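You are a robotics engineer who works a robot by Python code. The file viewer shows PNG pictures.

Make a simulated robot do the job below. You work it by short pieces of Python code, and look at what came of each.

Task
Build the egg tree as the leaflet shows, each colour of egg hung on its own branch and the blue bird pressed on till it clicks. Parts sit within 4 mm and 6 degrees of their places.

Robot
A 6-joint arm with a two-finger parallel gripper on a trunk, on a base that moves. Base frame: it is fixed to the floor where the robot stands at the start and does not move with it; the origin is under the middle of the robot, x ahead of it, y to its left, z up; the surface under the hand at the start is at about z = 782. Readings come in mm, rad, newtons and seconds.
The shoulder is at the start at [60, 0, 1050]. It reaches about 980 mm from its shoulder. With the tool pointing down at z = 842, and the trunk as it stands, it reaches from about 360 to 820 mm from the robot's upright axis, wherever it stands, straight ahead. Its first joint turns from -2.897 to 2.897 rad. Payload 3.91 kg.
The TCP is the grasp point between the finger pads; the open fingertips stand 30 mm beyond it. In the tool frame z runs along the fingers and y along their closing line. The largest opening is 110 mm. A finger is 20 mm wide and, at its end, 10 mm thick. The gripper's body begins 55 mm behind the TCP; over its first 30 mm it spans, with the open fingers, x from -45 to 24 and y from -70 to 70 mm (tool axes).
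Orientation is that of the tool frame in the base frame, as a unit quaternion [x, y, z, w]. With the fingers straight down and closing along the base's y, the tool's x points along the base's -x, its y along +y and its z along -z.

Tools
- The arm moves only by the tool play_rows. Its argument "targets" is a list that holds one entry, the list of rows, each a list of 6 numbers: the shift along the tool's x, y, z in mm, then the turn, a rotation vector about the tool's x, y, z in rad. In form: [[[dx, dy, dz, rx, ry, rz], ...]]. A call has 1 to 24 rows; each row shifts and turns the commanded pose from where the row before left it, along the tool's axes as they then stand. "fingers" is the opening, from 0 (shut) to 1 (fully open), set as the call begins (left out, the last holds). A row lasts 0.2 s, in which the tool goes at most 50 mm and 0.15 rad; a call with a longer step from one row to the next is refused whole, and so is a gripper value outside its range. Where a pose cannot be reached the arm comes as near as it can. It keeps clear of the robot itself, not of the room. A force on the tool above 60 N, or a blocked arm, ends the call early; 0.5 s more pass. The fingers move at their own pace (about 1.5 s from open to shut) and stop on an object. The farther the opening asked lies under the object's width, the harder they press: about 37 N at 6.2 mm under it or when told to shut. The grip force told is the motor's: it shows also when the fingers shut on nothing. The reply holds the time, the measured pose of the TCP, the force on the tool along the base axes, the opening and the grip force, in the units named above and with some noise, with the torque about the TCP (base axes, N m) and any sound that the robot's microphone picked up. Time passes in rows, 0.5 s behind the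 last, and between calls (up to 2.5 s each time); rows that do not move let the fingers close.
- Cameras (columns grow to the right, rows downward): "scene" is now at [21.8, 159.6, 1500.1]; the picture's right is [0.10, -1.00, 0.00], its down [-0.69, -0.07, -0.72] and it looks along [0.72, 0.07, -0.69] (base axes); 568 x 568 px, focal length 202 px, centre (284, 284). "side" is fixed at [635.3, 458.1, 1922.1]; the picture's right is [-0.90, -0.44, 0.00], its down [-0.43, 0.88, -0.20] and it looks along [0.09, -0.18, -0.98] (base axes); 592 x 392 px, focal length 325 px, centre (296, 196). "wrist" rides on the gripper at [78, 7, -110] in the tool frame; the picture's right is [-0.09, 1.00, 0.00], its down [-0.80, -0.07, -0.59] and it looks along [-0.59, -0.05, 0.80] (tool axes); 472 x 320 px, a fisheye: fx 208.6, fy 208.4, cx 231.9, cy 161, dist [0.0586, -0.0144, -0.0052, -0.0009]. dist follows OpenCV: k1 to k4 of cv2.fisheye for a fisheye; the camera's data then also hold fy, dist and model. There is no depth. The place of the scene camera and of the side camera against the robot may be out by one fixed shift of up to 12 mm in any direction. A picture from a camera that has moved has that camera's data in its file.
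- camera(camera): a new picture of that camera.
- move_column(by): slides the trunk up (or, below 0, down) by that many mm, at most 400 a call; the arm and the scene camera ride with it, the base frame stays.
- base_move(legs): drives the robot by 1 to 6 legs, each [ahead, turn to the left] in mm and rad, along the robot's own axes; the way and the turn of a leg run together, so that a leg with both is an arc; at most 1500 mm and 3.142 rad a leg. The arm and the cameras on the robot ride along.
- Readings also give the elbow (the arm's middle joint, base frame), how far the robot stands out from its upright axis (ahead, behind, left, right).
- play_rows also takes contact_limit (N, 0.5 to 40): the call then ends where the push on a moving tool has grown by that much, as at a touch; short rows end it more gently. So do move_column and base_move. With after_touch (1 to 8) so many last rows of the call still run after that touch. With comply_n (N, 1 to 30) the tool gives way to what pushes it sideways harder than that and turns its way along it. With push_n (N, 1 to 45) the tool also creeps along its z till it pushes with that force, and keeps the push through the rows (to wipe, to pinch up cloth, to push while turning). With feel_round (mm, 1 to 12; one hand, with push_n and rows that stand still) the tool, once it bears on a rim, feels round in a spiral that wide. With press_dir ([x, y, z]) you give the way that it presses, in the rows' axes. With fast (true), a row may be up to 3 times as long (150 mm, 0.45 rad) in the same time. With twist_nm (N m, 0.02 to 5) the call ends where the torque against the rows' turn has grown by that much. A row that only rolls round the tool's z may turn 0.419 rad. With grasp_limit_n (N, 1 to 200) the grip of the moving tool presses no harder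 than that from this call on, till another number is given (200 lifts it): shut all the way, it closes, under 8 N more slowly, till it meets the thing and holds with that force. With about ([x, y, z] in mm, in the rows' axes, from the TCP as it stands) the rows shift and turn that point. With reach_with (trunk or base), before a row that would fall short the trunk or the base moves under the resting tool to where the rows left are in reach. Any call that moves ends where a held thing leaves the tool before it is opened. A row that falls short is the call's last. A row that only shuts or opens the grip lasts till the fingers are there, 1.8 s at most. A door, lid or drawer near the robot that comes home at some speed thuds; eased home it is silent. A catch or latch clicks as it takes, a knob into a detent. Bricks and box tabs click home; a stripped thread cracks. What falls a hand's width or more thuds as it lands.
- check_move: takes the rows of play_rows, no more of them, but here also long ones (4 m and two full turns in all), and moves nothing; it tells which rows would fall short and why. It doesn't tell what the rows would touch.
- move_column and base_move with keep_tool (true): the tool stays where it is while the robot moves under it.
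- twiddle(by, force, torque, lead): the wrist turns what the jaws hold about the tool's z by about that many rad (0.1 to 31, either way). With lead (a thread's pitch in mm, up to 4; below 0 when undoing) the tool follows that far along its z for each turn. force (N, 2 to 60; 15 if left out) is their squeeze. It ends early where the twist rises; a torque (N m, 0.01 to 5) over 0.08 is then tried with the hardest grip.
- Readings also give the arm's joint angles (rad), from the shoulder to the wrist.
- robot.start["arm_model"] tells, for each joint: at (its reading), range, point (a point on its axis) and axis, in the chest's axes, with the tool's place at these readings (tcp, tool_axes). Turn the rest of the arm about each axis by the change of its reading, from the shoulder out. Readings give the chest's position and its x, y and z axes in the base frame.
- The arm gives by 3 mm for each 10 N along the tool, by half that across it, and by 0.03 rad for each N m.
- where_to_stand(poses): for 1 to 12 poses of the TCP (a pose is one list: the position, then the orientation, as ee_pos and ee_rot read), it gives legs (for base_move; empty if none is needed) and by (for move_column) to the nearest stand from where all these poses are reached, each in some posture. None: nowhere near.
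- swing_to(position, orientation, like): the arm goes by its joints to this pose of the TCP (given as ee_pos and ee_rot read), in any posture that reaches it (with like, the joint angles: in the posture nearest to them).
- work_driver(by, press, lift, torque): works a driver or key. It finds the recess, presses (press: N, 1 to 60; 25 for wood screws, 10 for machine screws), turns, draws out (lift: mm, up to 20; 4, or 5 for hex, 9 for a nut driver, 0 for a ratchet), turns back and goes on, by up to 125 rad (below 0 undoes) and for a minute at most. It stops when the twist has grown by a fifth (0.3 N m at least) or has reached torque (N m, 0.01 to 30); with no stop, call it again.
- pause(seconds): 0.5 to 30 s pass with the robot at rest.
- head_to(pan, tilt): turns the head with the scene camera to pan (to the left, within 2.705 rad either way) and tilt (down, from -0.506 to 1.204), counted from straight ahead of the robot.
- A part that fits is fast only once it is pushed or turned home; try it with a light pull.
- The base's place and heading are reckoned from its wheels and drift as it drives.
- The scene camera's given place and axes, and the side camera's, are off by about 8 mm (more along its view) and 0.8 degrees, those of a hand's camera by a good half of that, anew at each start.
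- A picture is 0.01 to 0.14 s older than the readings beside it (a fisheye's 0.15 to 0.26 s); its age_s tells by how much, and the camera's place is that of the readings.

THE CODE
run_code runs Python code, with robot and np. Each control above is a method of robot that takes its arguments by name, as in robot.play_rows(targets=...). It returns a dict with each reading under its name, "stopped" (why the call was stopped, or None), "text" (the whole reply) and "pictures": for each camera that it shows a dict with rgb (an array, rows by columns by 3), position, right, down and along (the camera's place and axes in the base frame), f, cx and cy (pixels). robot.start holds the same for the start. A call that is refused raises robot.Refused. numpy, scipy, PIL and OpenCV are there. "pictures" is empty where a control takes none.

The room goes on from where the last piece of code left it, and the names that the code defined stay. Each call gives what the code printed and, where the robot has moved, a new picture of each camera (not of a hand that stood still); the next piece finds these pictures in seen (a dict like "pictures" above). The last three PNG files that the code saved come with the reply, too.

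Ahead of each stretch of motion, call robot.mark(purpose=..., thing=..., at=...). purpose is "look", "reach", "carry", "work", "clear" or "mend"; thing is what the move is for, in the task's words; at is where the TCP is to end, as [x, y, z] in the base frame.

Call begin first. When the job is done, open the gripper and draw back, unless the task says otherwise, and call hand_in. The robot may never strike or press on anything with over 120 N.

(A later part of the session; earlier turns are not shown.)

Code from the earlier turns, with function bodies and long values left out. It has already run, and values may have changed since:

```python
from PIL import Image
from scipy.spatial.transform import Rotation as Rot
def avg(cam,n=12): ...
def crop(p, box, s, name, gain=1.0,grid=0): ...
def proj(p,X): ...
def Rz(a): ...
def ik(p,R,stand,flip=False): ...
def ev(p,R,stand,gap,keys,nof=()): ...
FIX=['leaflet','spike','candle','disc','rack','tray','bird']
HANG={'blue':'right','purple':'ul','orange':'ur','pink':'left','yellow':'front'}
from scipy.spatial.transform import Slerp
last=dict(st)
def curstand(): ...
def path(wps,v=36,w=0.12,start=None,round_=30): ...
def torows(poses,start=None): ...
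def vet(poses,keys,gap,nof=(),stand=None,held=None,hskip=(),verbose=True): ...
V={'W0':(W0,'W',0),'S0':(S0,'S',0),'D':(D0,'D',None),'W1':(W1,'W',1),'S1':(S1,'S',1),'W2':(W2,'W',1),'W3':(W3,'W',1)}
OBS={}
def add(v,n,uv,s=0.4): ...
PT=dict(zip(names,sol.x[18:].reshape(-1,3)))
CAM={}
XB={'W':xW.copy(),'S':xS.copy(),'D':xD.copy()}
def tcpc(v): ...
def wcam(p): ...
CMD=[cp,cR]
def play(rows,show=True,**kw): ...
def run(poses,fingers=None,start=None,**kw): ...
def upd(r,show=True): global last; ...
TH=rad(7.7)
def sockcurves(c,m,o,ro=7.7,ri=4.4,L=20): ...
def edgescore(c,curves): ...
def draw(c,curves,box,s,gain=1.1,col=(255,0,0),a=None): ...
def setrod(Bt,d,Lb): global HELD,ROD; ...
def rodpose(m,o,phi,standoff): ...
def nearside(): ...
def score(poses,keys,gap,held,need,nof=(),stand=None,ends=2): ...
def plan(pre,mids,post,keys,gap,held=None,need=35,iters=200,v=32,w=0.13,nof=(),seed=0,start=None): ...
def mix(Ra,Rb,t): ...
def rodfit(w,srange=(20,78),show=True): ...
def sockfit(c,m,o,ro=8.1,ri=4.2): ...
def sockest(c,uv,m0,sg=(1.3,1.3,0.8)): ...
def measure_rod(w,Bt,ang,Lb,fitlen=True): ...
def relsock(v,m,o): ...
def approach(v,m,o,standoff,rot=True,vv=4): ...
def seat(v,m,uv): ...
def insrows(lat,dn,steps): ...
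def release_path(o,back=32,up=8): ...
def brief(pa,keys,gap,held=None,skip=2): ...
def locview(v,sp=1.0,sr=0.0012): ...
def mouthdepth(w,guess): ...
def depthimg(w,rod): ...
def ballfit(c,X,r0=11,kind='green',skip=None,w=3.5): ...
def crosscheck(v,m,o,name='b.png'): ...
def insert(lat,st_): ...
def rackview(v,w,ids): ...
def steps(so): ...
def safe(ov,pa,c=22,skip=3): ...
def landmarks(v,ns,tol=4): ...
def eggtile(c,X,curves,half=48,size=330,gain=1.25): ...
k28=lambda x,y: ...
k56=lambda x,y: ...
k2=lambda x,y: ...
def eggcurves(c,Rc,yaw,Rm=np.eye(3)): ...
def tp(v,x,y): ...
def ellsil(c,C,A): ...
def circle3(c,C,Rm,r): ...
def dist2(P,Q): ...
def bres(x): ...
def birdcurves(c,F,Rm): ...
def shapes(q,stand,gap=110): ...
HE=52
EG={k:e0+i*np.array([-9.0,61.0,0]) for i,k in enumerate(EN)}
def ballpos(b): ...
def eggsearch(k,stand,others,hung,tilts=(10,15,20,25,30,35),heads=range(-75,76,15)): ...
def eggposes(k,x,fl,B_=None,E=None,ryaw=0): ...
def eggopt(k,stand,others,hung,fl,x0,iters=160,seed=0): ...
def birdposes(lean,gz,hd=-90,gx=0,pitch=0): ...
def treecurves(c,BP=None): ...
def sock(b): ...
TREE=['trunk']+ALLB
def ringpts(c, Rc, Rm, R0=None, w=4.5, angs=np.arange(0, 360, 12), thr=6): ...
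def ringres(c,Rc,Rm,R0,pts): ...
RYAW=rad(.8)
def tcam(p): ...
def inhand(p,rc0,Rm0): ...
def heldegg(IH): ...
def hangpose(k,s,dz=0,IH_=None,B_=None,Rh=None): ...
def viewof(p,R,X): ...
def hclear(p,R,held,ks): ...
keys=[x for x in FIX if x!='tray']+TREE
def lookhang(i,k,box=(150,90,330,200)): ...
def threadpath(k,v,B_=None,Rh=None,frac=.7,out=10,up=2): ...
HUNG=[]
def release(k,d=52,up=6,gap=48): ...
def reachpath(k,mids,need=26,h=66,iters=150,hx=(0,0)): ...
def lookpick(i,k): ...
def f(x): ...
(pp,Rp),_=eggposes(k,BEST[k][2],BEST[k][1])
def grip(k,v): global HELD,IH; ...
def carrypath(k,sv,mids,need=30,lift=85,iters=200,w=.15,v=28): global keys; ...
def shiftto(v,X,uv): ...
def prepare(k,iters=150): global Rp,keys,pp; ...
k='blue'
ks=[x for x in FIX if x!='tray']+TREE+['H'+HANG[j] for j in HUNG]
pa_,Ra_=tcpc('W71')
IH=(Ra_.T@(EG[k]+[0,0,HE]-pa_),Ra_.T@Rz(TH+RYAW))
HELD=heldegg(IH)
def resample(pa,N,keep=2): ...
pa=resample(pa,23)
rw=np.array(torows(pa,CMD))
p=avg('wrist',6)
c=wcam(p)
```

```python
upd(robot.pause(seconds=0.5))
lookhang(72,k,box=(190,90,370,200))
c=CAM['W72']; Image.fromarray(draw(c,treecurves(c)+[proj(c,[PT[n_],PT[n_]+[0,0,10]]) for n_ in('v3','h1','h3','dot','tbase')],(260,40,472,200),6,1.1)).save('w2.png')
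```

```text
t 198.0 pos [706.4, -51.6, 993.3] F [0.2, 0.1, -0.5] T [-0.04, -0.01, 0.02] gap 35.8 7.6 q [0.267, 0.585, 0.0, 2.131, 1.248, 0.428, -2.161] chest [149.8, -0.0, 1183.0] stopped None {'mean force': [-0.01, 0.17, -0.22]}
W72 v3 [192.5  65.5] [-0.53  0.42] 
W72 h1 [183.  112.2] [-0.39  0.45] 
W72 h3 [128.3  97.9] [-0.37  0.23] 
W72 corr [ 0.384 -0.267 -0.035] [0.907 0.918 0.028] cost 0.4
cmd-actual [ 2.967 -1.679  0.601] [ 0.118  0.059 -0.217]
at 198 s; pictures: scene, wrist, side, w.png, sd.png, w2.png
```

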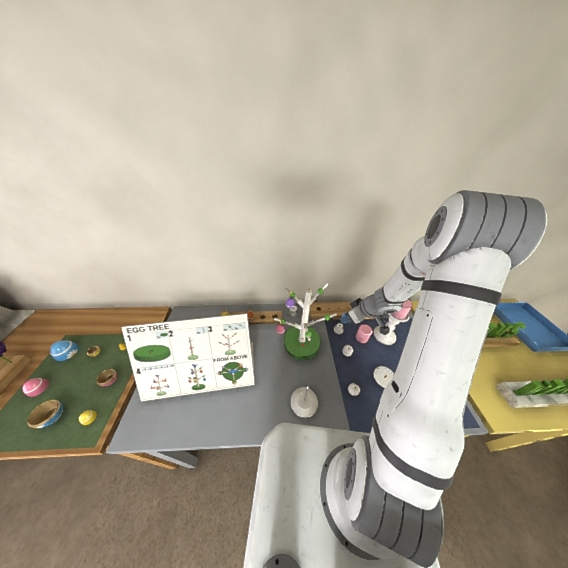

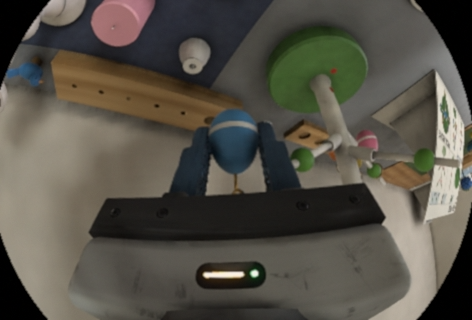

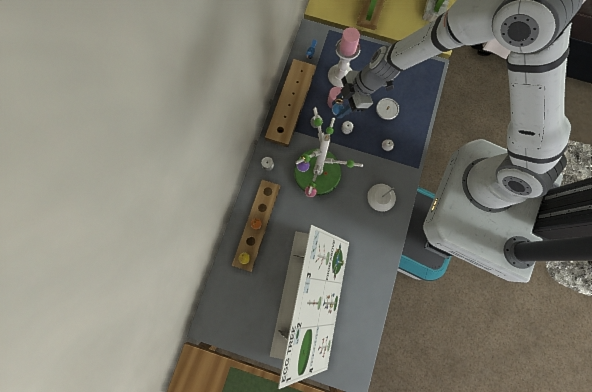

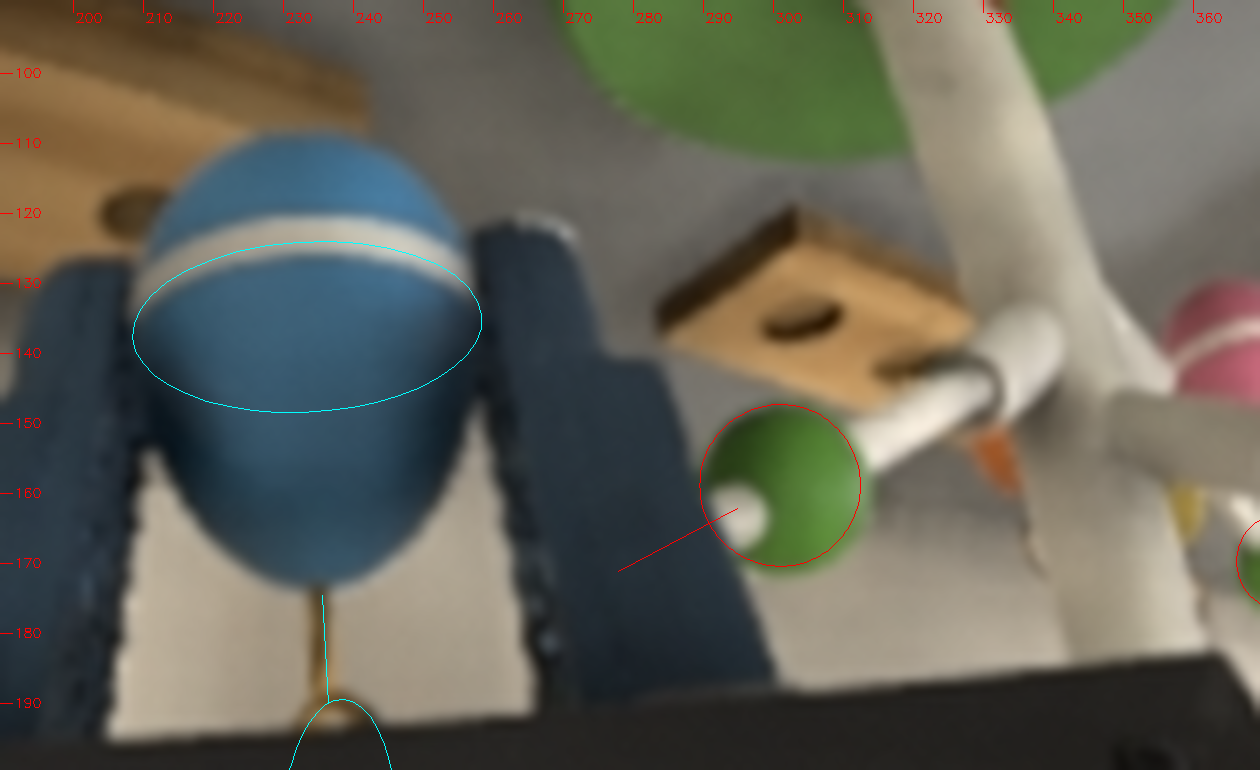

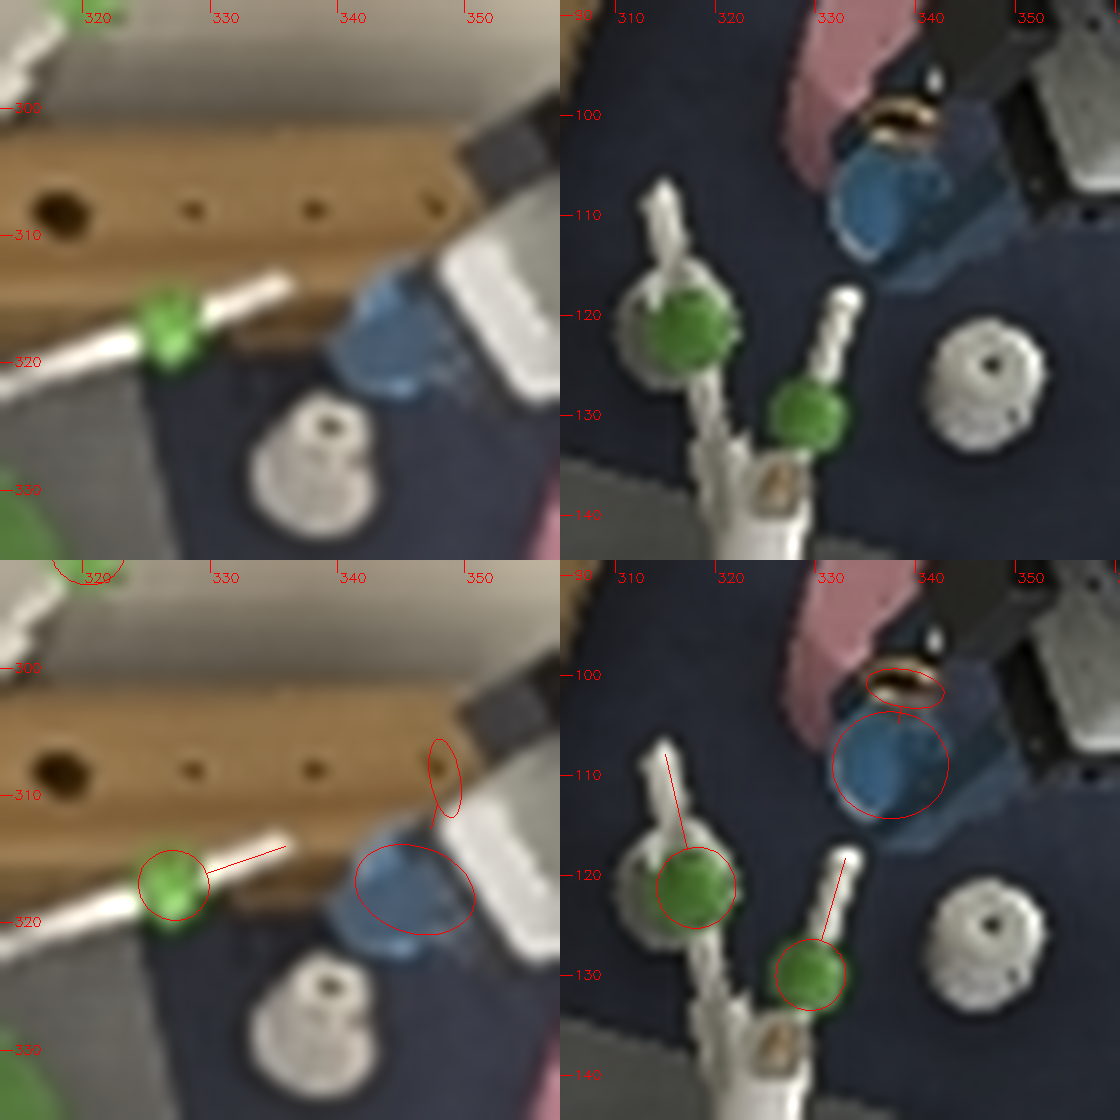

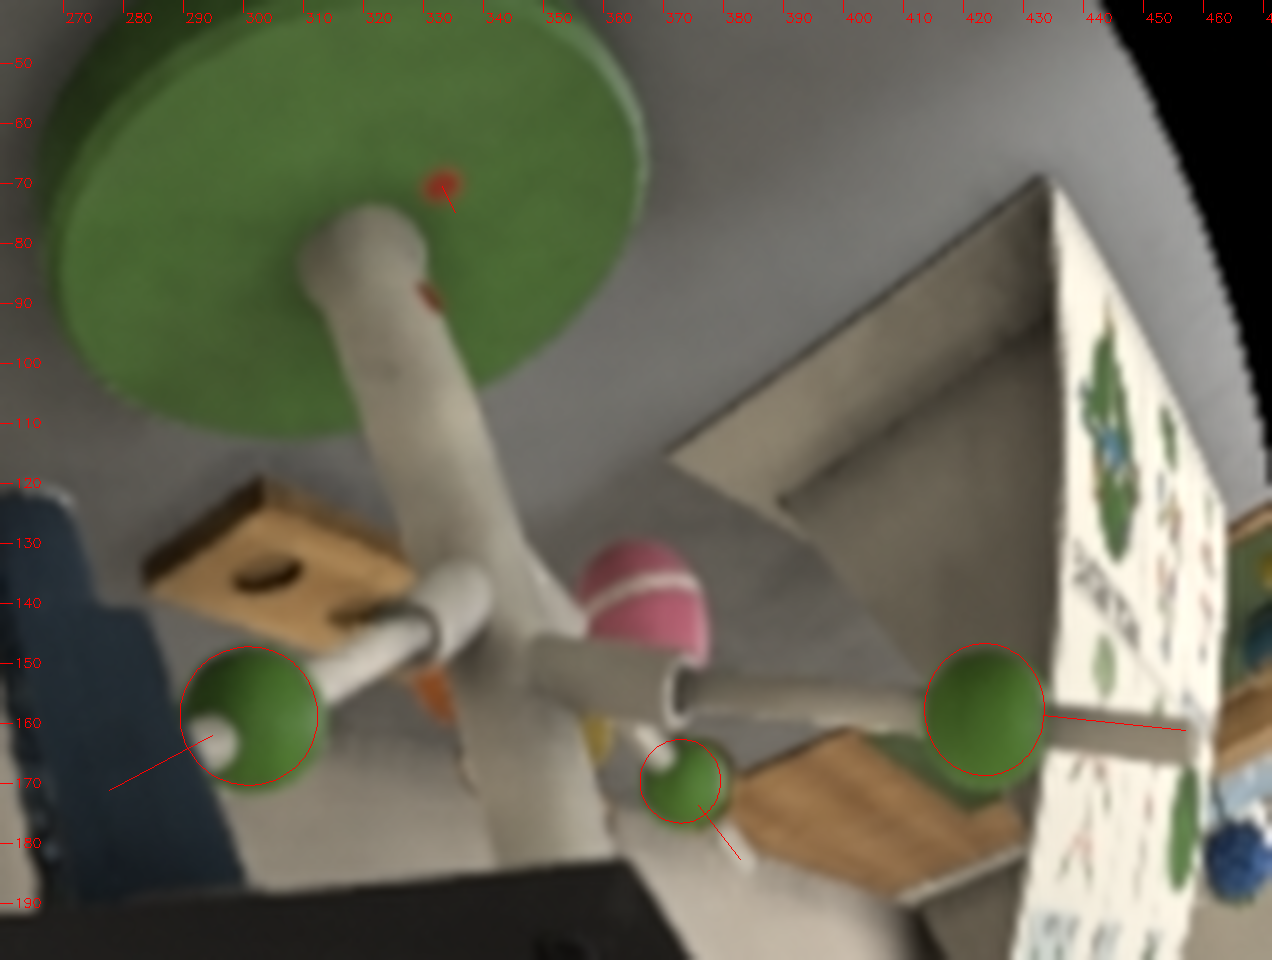

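```python
add('W72','Gright',(301.7,159.7),.5); add('W72','Gfront',(423.5,159.5),.6); add('W72','Tfront',(457,163),.8)
B_=shiftto('W72',ballpos('right'),(301.7,159.7)); print(B_-ballpos('right'))
pa=threadpath(k,'W72',B_=B_,frac=.9,out=10.5,up=1.6)
r=run(pa+[pa[-1]],start=CMD,contact_limit=2.5)
lookhang(73,k)
```

```text
[-0.32   0.662  0.937]
18 hand (7.9, 'Bright/fr2') held [23.5, 20.9, 18.7, 17.0, 15.9, 15.3, 14.4, 10.6, 7.3, 5.1, 4.9, 4.8, 4.8, 5.1, 5.7, 3.4, 1.8, 1.6] lim 0.38 dq 0.03
t 202.2 pos [699.4, 10.1, 943.8] F [0.1, 0.5, 0.1] T [-0.01, -0.01, -0.03] gap 35.8 7.3 q [0.127, 0.681, 0.0, 2.176, 1.703, 0.365, -2.513] chest [149.8, -0.0, 1183.1] stopped None {}
W73 v3 [138.1  74.7] [0.31 0.38] 
W73 h1 [144.2 125.5] [0.33 0.2 ] 
W73 h3 [ 83.7 111.7] [0.29 0.14] 
W73 tbase [177.  132.7] [-0.3   0.33] 
W73 corr [-0.005 -0.083 -0.562] [ 0.968  0.248 -0.855] cost 1.3
cmd-actual [ 1.282  1.18  -0.382] [ 0.019  0.003 -0.139]
at 202 s; pictures: scene, wrist, side, w.png, sd.png
```

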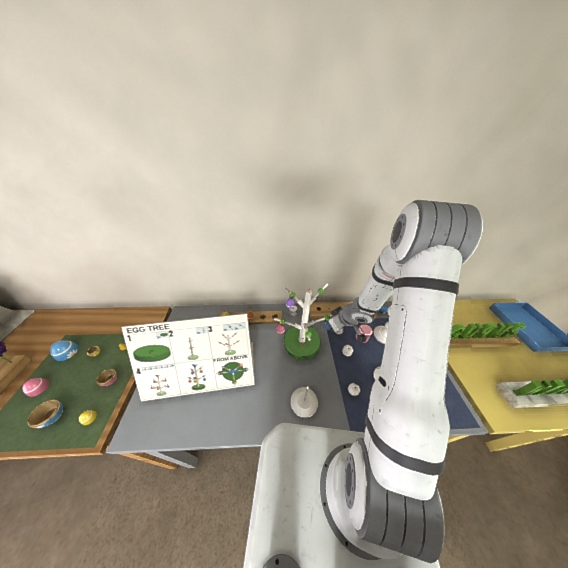

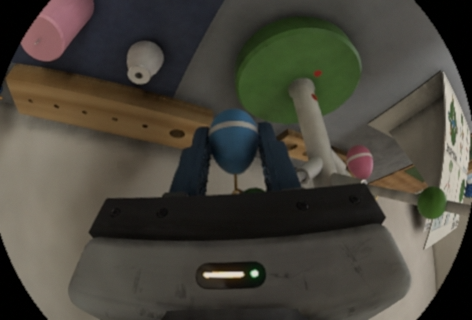

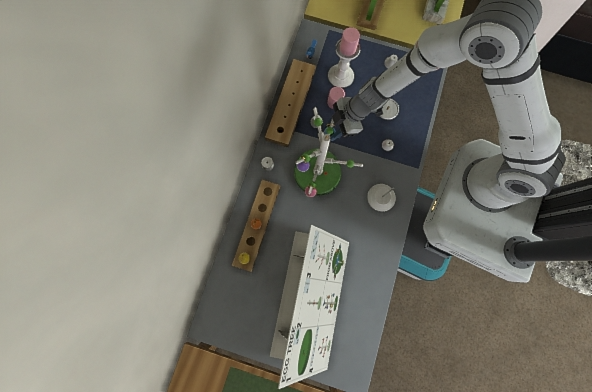

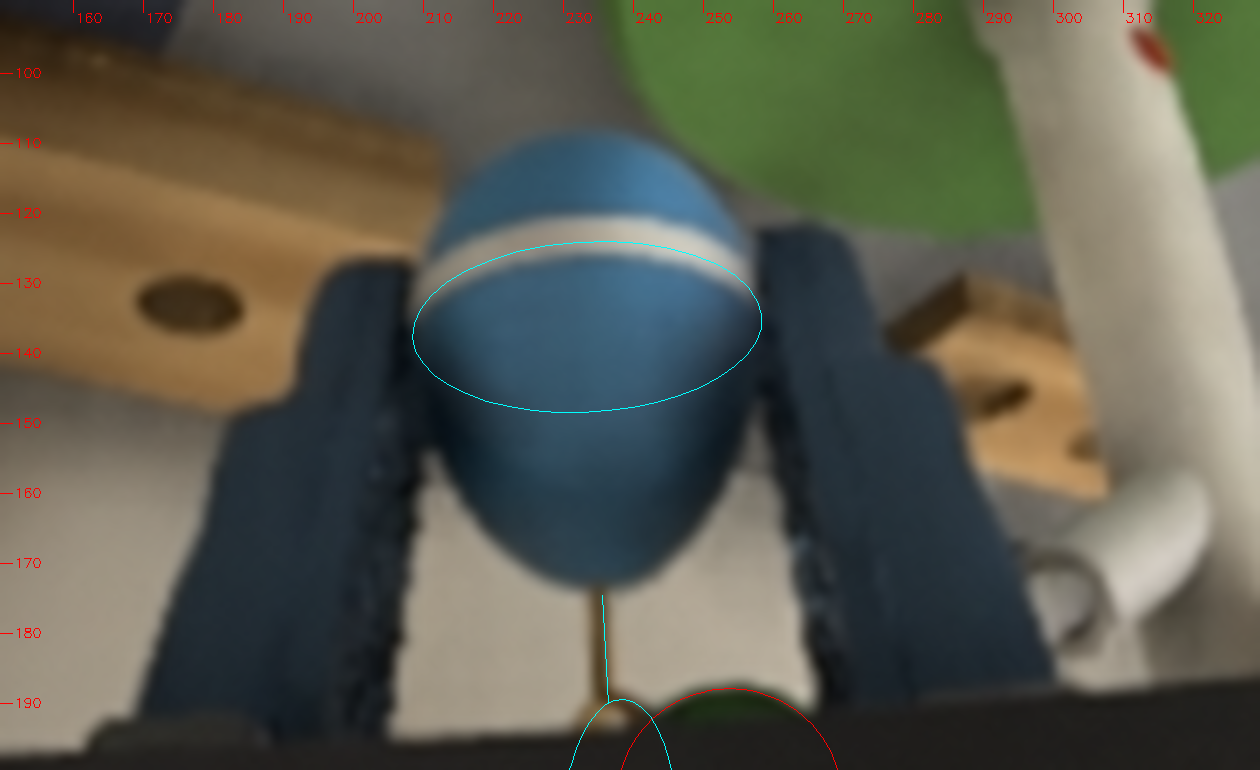

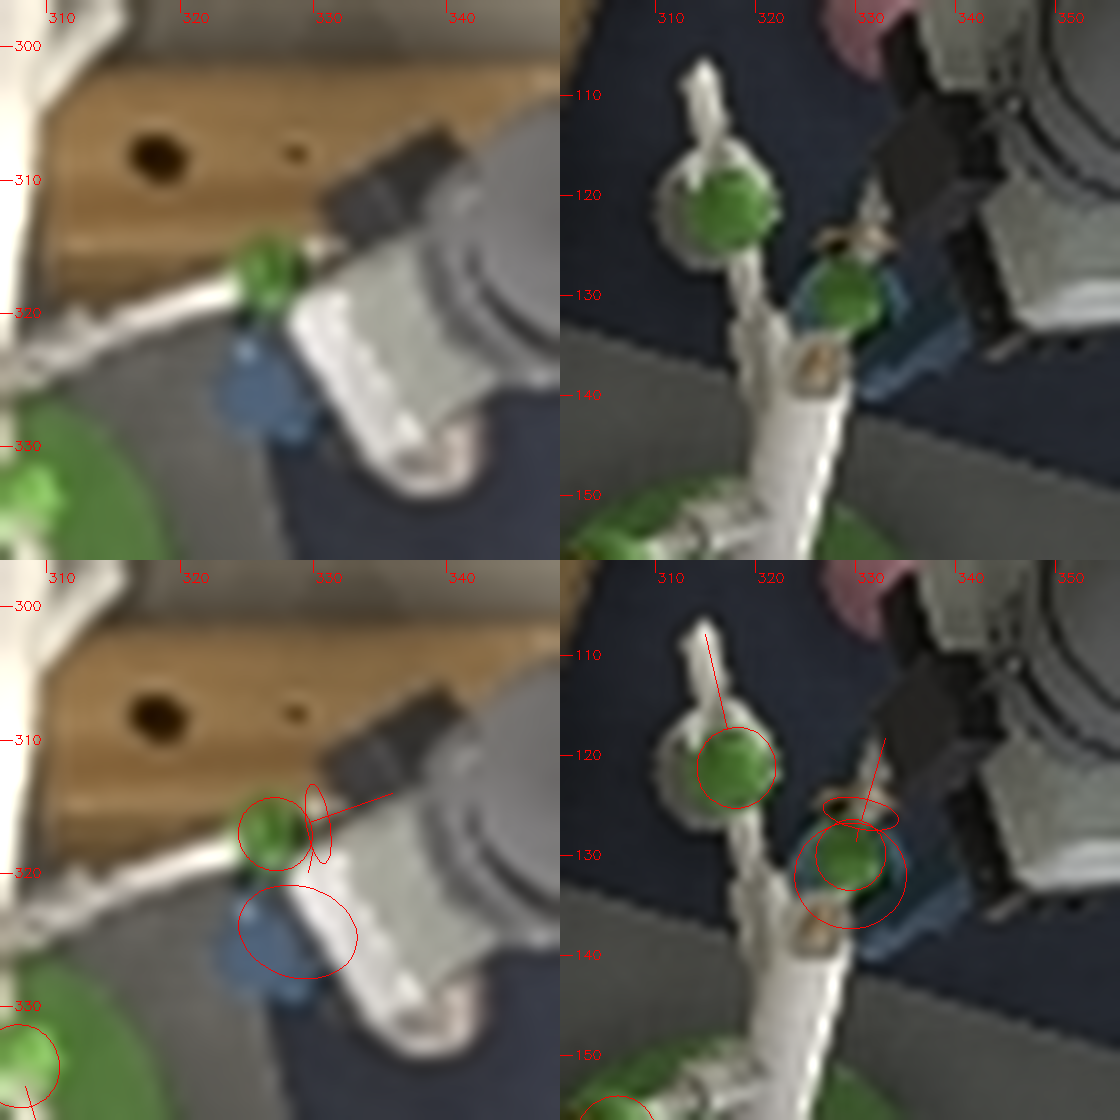

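```python
def release(k,dt,gap=48):
    b=HANG[k]; pe=CMD[0]+np.array(dt)
    pa=path([(pe,CMD[1])],v=14,start=CMD); ks=[x for x in FIX if x!='tray']+TREE+['H'+HANG[j] for j in HUNG]
    o=vet(pa,ks,gap,verbose=False); print([x[5] for x in o],o[-1][2]); assert min(x[5][0] for x in o)>2 and min(x[4] for x in o)>.1
    robot.mark(purpose='clear',thing=k+' egg',at=[float(x) for x in pe.round(0)])
    here=(CMD[0].copy(),CMD[1].copy())
    return run([here]*3+pa,fingers=gap/110,start=CMD)
r=release(k,CMD[1]@[17,0,-38]); HUNG.append(k)
crop(avg('wrist',2),(150,70,330,200),6,'w.png',1.3); crop(avg('scene',4),(285,275,355,345),12,'s.png')
k='orange'; prepare(k,200)
for x0,fl in(([-5.6,7.8,0.3,-1.4,4.2,0],0),([-2.7,14.6,3.3,0.3,-12.9,0],180)):
    s_=eggopt(k,curstand(),['yellow'],HUNG,fl,x0,iters=150); (a1,a2),(a3,a4)=eggposes(k,s_[2],fl); print(s_,ik(a1,a2,curstand()),ik(a3,a4,curstand()))
```

```text
[(11.8, 'Bright/fr2'), (16.9, 'Bright/fr2'), (22.3, 'Bright/fr2'), (25.0, 'Bright/fr2')] [ 0.19  0.6   2.24  1.6   0.38 -2.47]
t 204.7 pos [674.7, -10.1, 969.7] F [0.5, 0.1, 1.2] T [-0.02, -0.02, 0.01] gap 48.4 0.1 q [0.188, 0.593, 0.0, 2.248, 1.6, 0.382, -2.464] chest [149.8, -0.0, 1183.1] stopped None {}
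(np.float64(22.6), 0, array([-5.6,  0.7, -1. ,  1.5,  2.5,  0.3]), ((43.3, 'wall/rail', 0.87), (25.9, '_hang/cam', 0.79), 5.8, 43.3))
[807.053 388.401 829.805] [-0.574  1.336  0.919  0.011  0.867  0.53 ] [ 742.555   66.569 1060.668] [-0.11   0.57   1.782  0.052  0.791  0.98 ]
(np.float64(22.6), 0, array([-2.4,  1.4, -1.5,  2. ,  3.4,  1.1]), ((46.2, 'wall/w5', 0.84), (26.4, '_hang/cam', 0.77), 5.7, 46.2)) [-0.573  1.326  0.941  0.016  0.84   0.47 ] [-0.105  0.564  1.794  0.077  0.771  0.892]
(np.float64(22.0), 180, array([-6.9, 16.8,  2. , -0.7, -9.2,  1.7]), ((35.4, '_pick/fore', 0.53), (30.3, '_hang/rail', 0.81), 6.0, 41.4)) [-0.64   1.235  1.187 -0.398  0.535  0.957] [-0.051  0.58   1.769  0.223  0.807 -2.286]
at 205 s; pictures: scene, wrist, side, w.png, s.png
```

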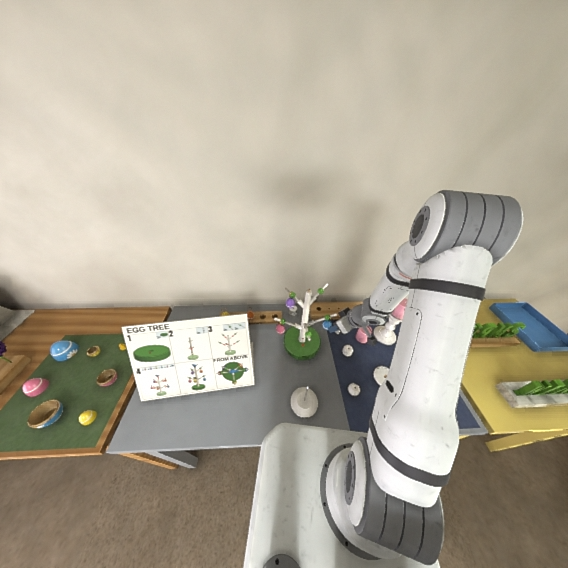

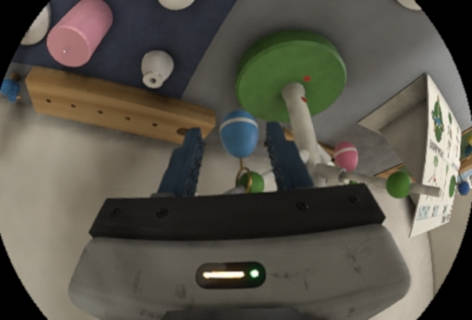

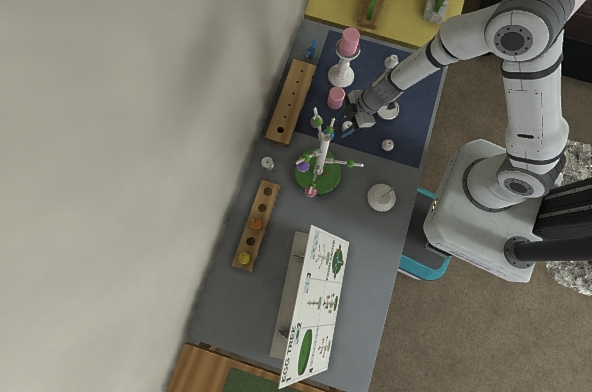

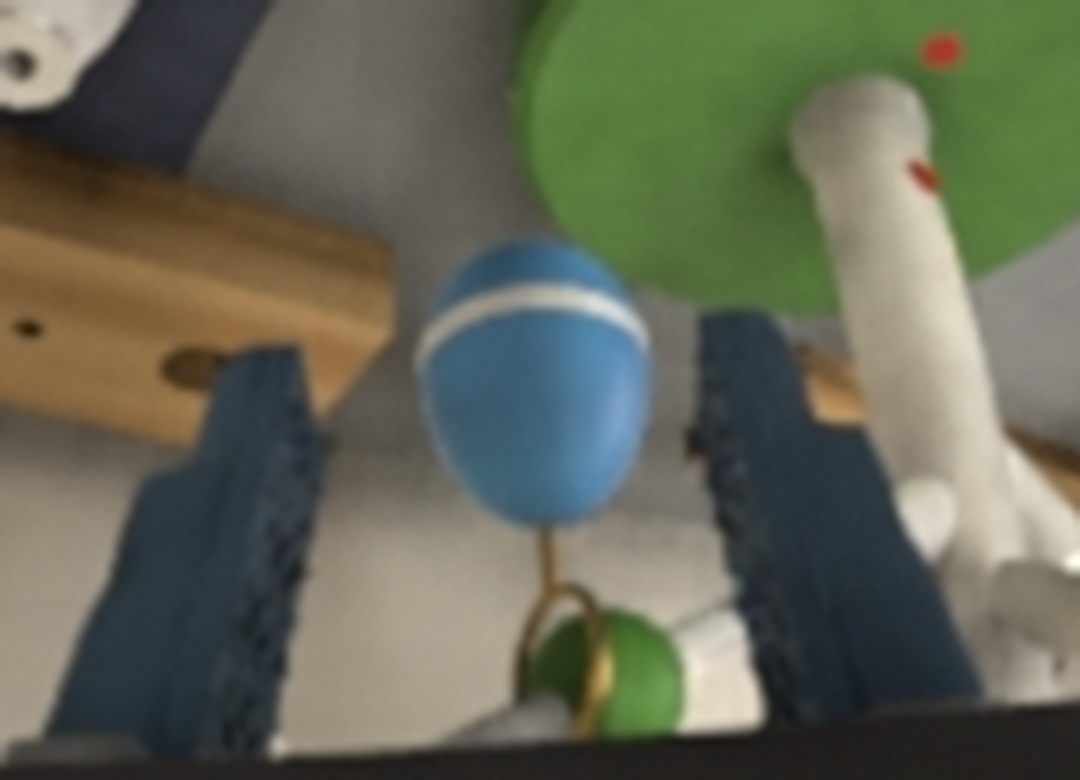

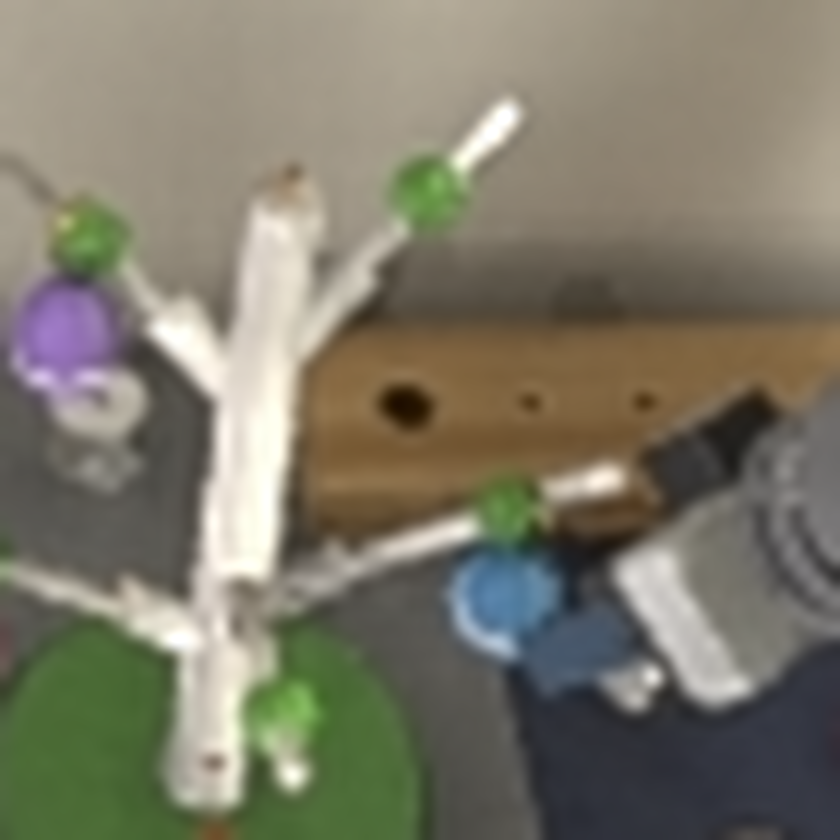

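```python
def reachpath(k,mids,need=26,h=66,iters=200,hx=(0,0),v=28,pre=()):
    pa=plan(list(pre),[(p,mix(CMD[1],Rp,t)) for p,t in mids],[(pp+[hx[0],hx[1],h+45],Rp),(pp+[hx[0],hx[1],h],Rp)],keys,48,need=need,v=v,iters=iters)
    pa=resample(pa,22,1)
    ov=brief(pa,keys+['e'+k],48,skip=0)
    for x in ov: print(*x)
    rw=np.array(torows(pa,CMD)); print(np.linalg.norm(rw[:,:3],axis=1).max(),np.linalg.norm(rw[:,3:],axis=1).max())
    return pa,ov
pa,ov=reachpath(k,[((680,-25,1130),.3),((750,130,1200),.6),((800,330,1100),.9)],need=38,v=36,pre=[(CMD[0]+[-12,-14,25],CMD[1])],iters=300)
```

```text
plan score 97.5 299
n 22 max dq 0.28 min lim 0.3 clear [(11.1, 'eorange/fr'), (22.3, 'eorange/fl'), (24.7, 'Hright/fl')] held None
0 [669. -19. 984.] [ 0.21  0.55  2.26  1.52  0.39 -2.4 ] 0.08 0.3 (24.7, 'Hright/fl') None
1 [ 665.  -35. 1018.] [ 0.25  0.47  2.26  1.24  0.42 -2.13] 0.28 0.31 (37.1, 'Bright/fr') None
2 [ 663.  -52. 1054.] [ 0.29  0.39  2.23  1.    0.49 -1.86] 0.26 0.33 (62.9, 'Bright/fl') None
3 [ 664.  -64. 1088.] [ 0.31  0.32  2.19  0.81  0.57 -1.65] 0.22 0.38 (91.6, 'Bright/fl') None
4 [ 673.  -60. 1115.] [ 0.29  0.29  2.14  0.68  0.62 -1.43] 0.21 0.43 (103.4, 'Bur/fl') None
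5 [ 690.  -38. 1132.] [ 0.21  0.28  2.07  0.55  0.64 -1.18] 0.25 0.49 (78.0, 'Bur/fl') None
6 [ 711.   -8. 1146.] [ 0.12  0.29  1.99  0.41  0.68 -0.91] 0.27 0.57 (50.1, 'Bur/fl') None
7 [ 732.   22. 1160.] [ 0.03  0.32  1.9   0.29  0.74 -0.67] 0.24 0.67 (33.9, 'Bur/fl') None
8 [ 754.   52. 1174.] [-0.04  0.36  1.78  0.2   0.82 -0.46] 0.21 0.78 (36.3, 'Bur/fr') None
9 [ 772.   80. 1177.] [-0.1   0.42  1.68  0.13  0.9  -0.29] 0.16 0.89 (38.2, 'Bur/fr') None
10 [ 785.  104. 1161.] [-0.15  0.5   1.6   0.09  0.94 -0.17] 0.13 0.96 (37.9, 'Bur/fr') None
11 [ 794.  125. 1129.] [-0.19  0.58  1.55  0.07  0.95 -0.06] 0.1 1.02 (45.8, 'Bur/fr2') None
12 [ 802.  146. 1098.] [-0.23  0.66  1.49  0.06  0.97  0.03] 0.09 1.04 (47.8, 'Hul/fl') None
13 [ 806.  173. 1071.] [-0.27  0.73  1.44  0.05  0.97  0.11] 0.08 1.03 (42.0, 'trunk/cam') None
14 [ 807.  205. 1049.] [-0.32  0.79  1.4   0.05  0.96  0.18] 0.07 1.05 (46.0, 'Bul/rail') None
15 [ 807.  239. 1029.] [-0.37  0.84  1.37  0.04  0.94  0.25] 0.07 1.07 (41.5, 'Bul/cam') None
16 [ 807.  273. 1009.] [-0.42  0.89  1.31  0.04  0.93  0.32] 0.07 1.08 (43.5, 'Bul/body') None
17 [807. 307. 989.] [-0.47  0.96  1.25  0.03  0.93  0.38] 0.07 1.08 (50.3, 'Bul/body') None
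18 [807. 341. 969.] [-0.51  1.03  1.17  0.02  0.94  0.44] 0.08 1.03 (49.8, 'wall/w5') None
19 [807. 370. 946.] [-0.55  1.1   1.08  0.02  0.95  0.5 ] 0.09 0.96 (44.4, 'eorange/fl') None
20 [807. 387. 916.] [-0.57  1.17  1.01  0.01  0.94  0.53] 0.07 0.89 (22.3, 'eorange/fl') None
21 [807. 388. 896.] [-0.57  1.21  0.99  0.01  0.92  0.53] 0.04 0.85 (11.1, 'eorange/fr') None
39.42258254798106 0.0754912365050431
at 205 s; pictures: none, as the robot has not moved
```

```python
robot.mark(purpose='reach',thing='orange egg',at=[float(x) for x in pp.round(0)])
r=run(pa+[pa[-1]]*2,start=CMD)
lookpick(74,k)
```

```text
t 209.8 pos [802.9, 388.3, 894.7] F [-0.2, -0.3, 0.2] T [0.0, -0.02, -0.01] gap 48.4 0.0 q [-0.574, 1.204, 0.0, 1.007, 0.01, 0.909, 0.532] chest [150.0, -0.0, 1183.0] stopped None {'mean force': [-0.17, 0.21, -0.16]}
[('orange', 21), ('yellow', 27)] [0.126 0.376 0.411] [-1.118 -0.096 -0.994] 6.638138232970873
cmd-actual [1.554 0.401 0.928] [-0.061  0.198  0.032]
at 210 s; pictures: scene, wrist, side, w.png
```

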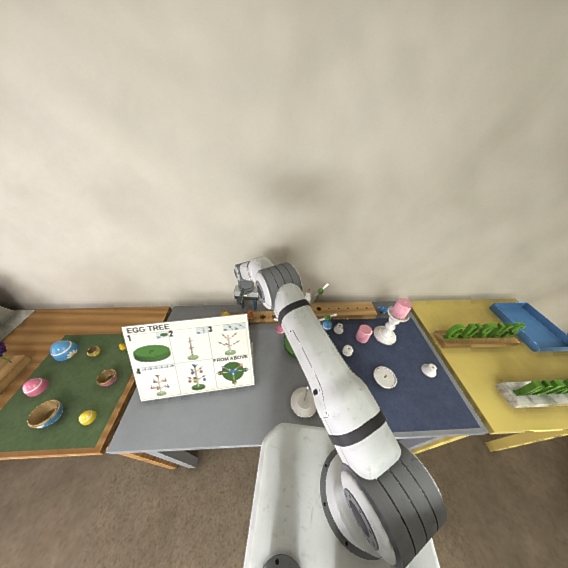

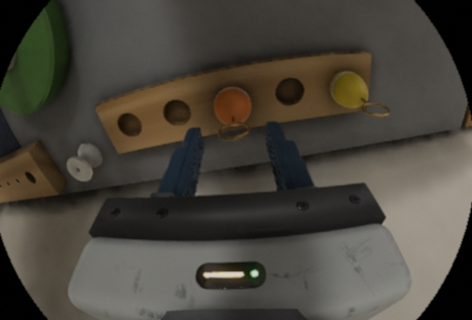

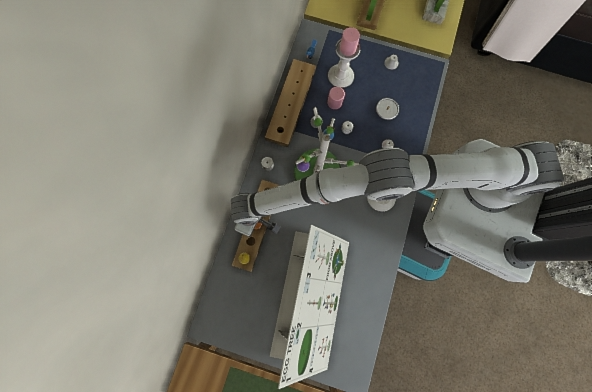

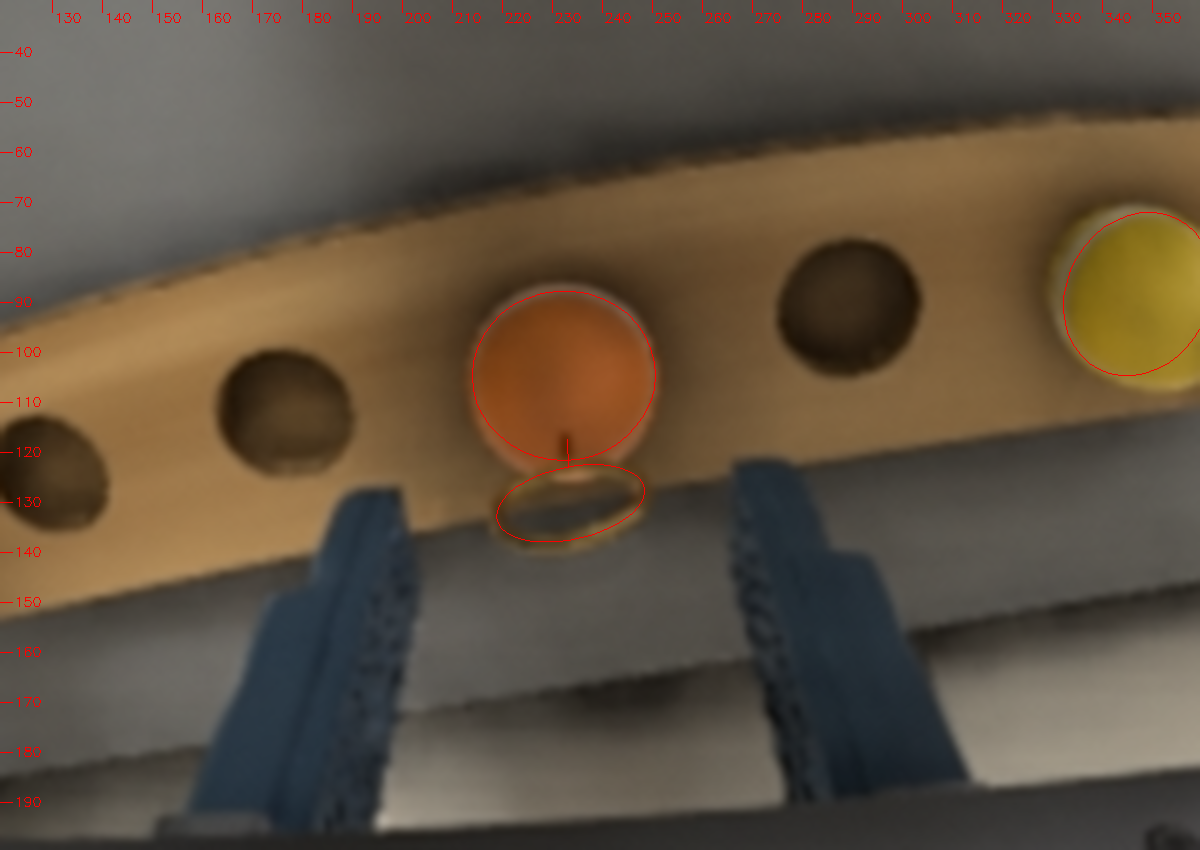

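```python
off=CMD[0]-tcpc('W74')[0]
pa=path([(pp+.8*off+[0,0,.7],Rp)],v=15,start=CMD)
r=run(pa+[pa[-1]],start=CMD)
lookpick(75,k); pa_,Ra_=tcpc('W75'); e_=Ra_.T@(EG[k]-pa_); print('egg in tool',e_)
assert abs(e_[1])<2.5 and abs(e_[0]-2)<3.5 and 21<e_[2]<27
grip(k,'W75')
```

```text
t 211.4 pos [806.7, 388.5, 832.2] F [0.2, 0.3, -0.3] T [-0.01, 0.0, 0.01] gap 48.4 0.1 q [-0.572, 1.332, 0.0, 0.922, 0.01, 0.867, 0.531] chest [150.0, -0.0, 1183.1] stopped None {}
[('orange', 24), ('yellow', 29)] [ 0.103  1.181 -0.087] [-0.908 -0.831 -2.366] 4.690034239519398
cmd-actual [-0.172  0.986 -1.383] [-0.192  0.176  0.02 ]
egg in tool [ 4.007  0.76  27.306]
Traceback (most recent call last):
  File "code137", line 5, in <module>
    assert abs(e_[1])<2.5 and abs(e_[0]-2)<3.5 and 21<e_[2]<27
           ^^^^^^^^^^^^^^^^^^^^^^^^^^^^^^^^^^^^^^^^^^^^^^^^^^^
AssertionError
at 211 s; pictures: scene, wrist, side, w.png
```

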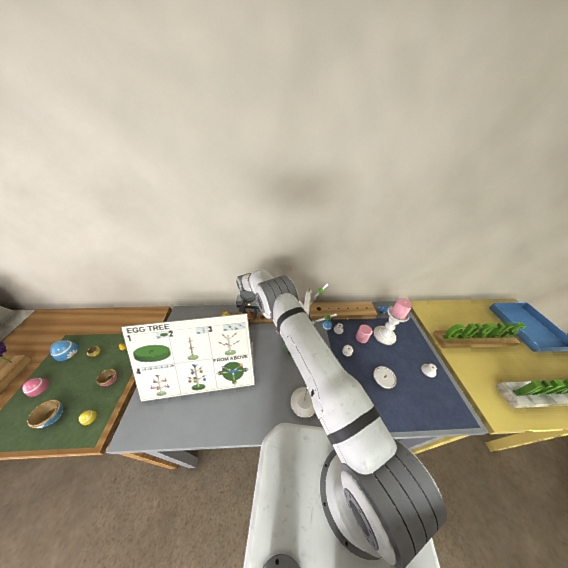

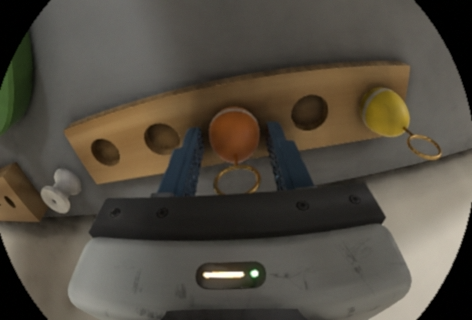

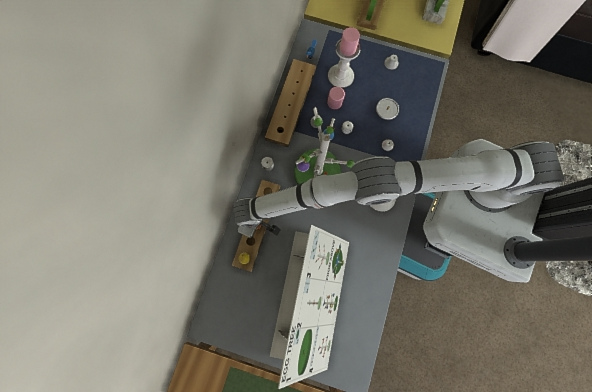

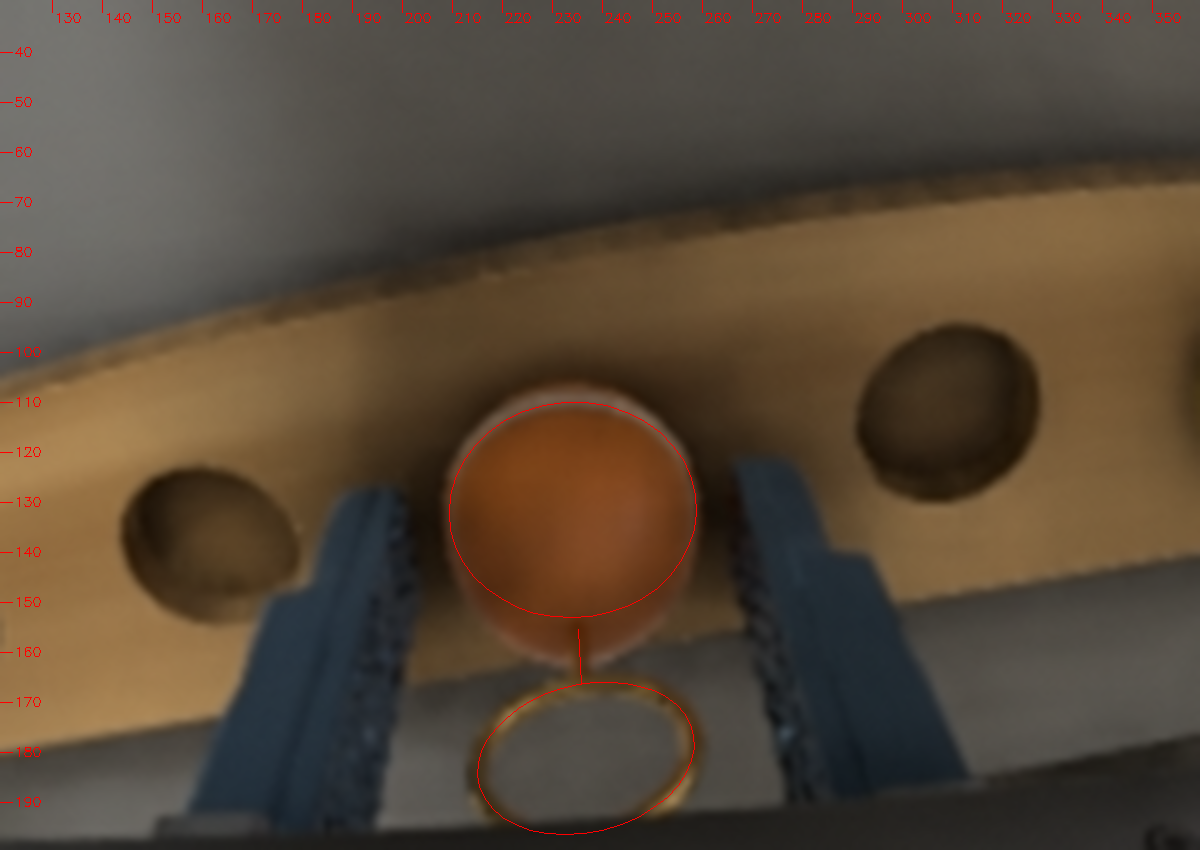

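```python
pa_,Ra_=tcpc('W75'); d_=np.array([1.5,.5,2.6]); rc0=Ra_.T@(EG[k]+[0,0,HE]-pa_)-d_; Rm0=Ra_.T@Rz(TH+RYAW)
r=play([[float(x) for x in d_]+[0,0,0]]+[[0,0,0,0,0,0]]*5,fingers=0,grasp_limit_n=8)
lookpick(76,k); pa_,Ra_=tcpc('W76'); print(rc0,Ra_.T@(EG[k]+[0,0,HE]-pa_),Ra_.T@(EG[k]-pa_))
IH=(Ra_.T@(EG[k]+[0,0,HE]-pa_),Ra_.T@Rz(TH+RYAW)); HELD=heldegg(IH)
b=HANG[k]; ks=[x for x in FIX if x!='tray']+TREE+['H'+HANG[j] for j in HUNG]
for s_,dz in((12,0),(61,0),(62,20),(70,30),(75,50)):
    p_,R_=hangpose(k,s_,dz); print(s_,dz,p_.round(0),viewof(p_,R_,[ballpos(b),ballpos(b)+37.3*sock(b)[1],sock(b)[0]]).round(0).tolist(),ev(p_,R_,curstand(),36,ks),hclear(p_,R_,HELD,TREE),ik(p_,R_,curstand()).round(2))
```

```text
t 212.6 pos [805.1, 388.1, 829.3] F [0.2, 0.0, 0.4] T [-0.01, 0.0, -0.02] gap 36.0 8.8 q [-0.574, 1.333, 0.0, 0.925, 0.01, 0.864, 0.531] chest [149.9, -0.0, 1183.1] stopped None {'mean force': [0.19, -0.13, 0.14]}
[('orange', 19), ('yellow', 29)] [ 0.335 -0.202  1.334] [-0.339 -1.177 -1.311] 5.560285528095905
cmd-actual [0.439 0.973 0.252] [-0.118  0.025  0.062]
[  1.712   0.994 -27.283] [  1.145   1.01  -28.899] [ 1.804  0.21  23.091]
12 0 [ 743.   66. 1064.] [[232.0, 166.0], [243.0, 231.0], [222.0, 107.0]] (6.9, 'Bur/fr2', 0.8) (-0.5, 'Bur') [-0.11  0.57  1.78  0.05  0.8   0.99]
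61 0 [ 773.   35. 1088.] [[216.0, 76.0], [228.0, 144.0], [208.0, 26.0]] (16.1, 'Bur/fr2', 0.9) (14.8, 'Bur') [-0.05  0.59  1.66  0.05  0.9   0.94]
62 20 [ 773.   34. 1108.] [[218.0, 68.0], [228.0, 126.0], [210.0, 26.0]] (15.9, 'Bur/fr2', 0.94) (1.9, 'Bur') [-0.05  0.56  1.64  0.04  0.94  0.94]
70 30 [ 778.   29. 1122.] [[217.0, 55.0], [226.0, 108.0], [210.0, 17.0]] (19.6, 'Bur/fr', 0.98) (4.5, 'Bur') [-0.04  0.55  1.61  0.04  0.98  0.93]
75 50 [ 781.   26. 1144.] [[217.0, 47.0], [225.0, 92.0], [211.0, 14.0]] (23.9, 'Bur/fr', 1.03) (12.1, 'Bur') [-0.03  0.53  1.58  0.04  1.03  0.93]
at 213 s; pictures: scene, wrist, side, w.png
```

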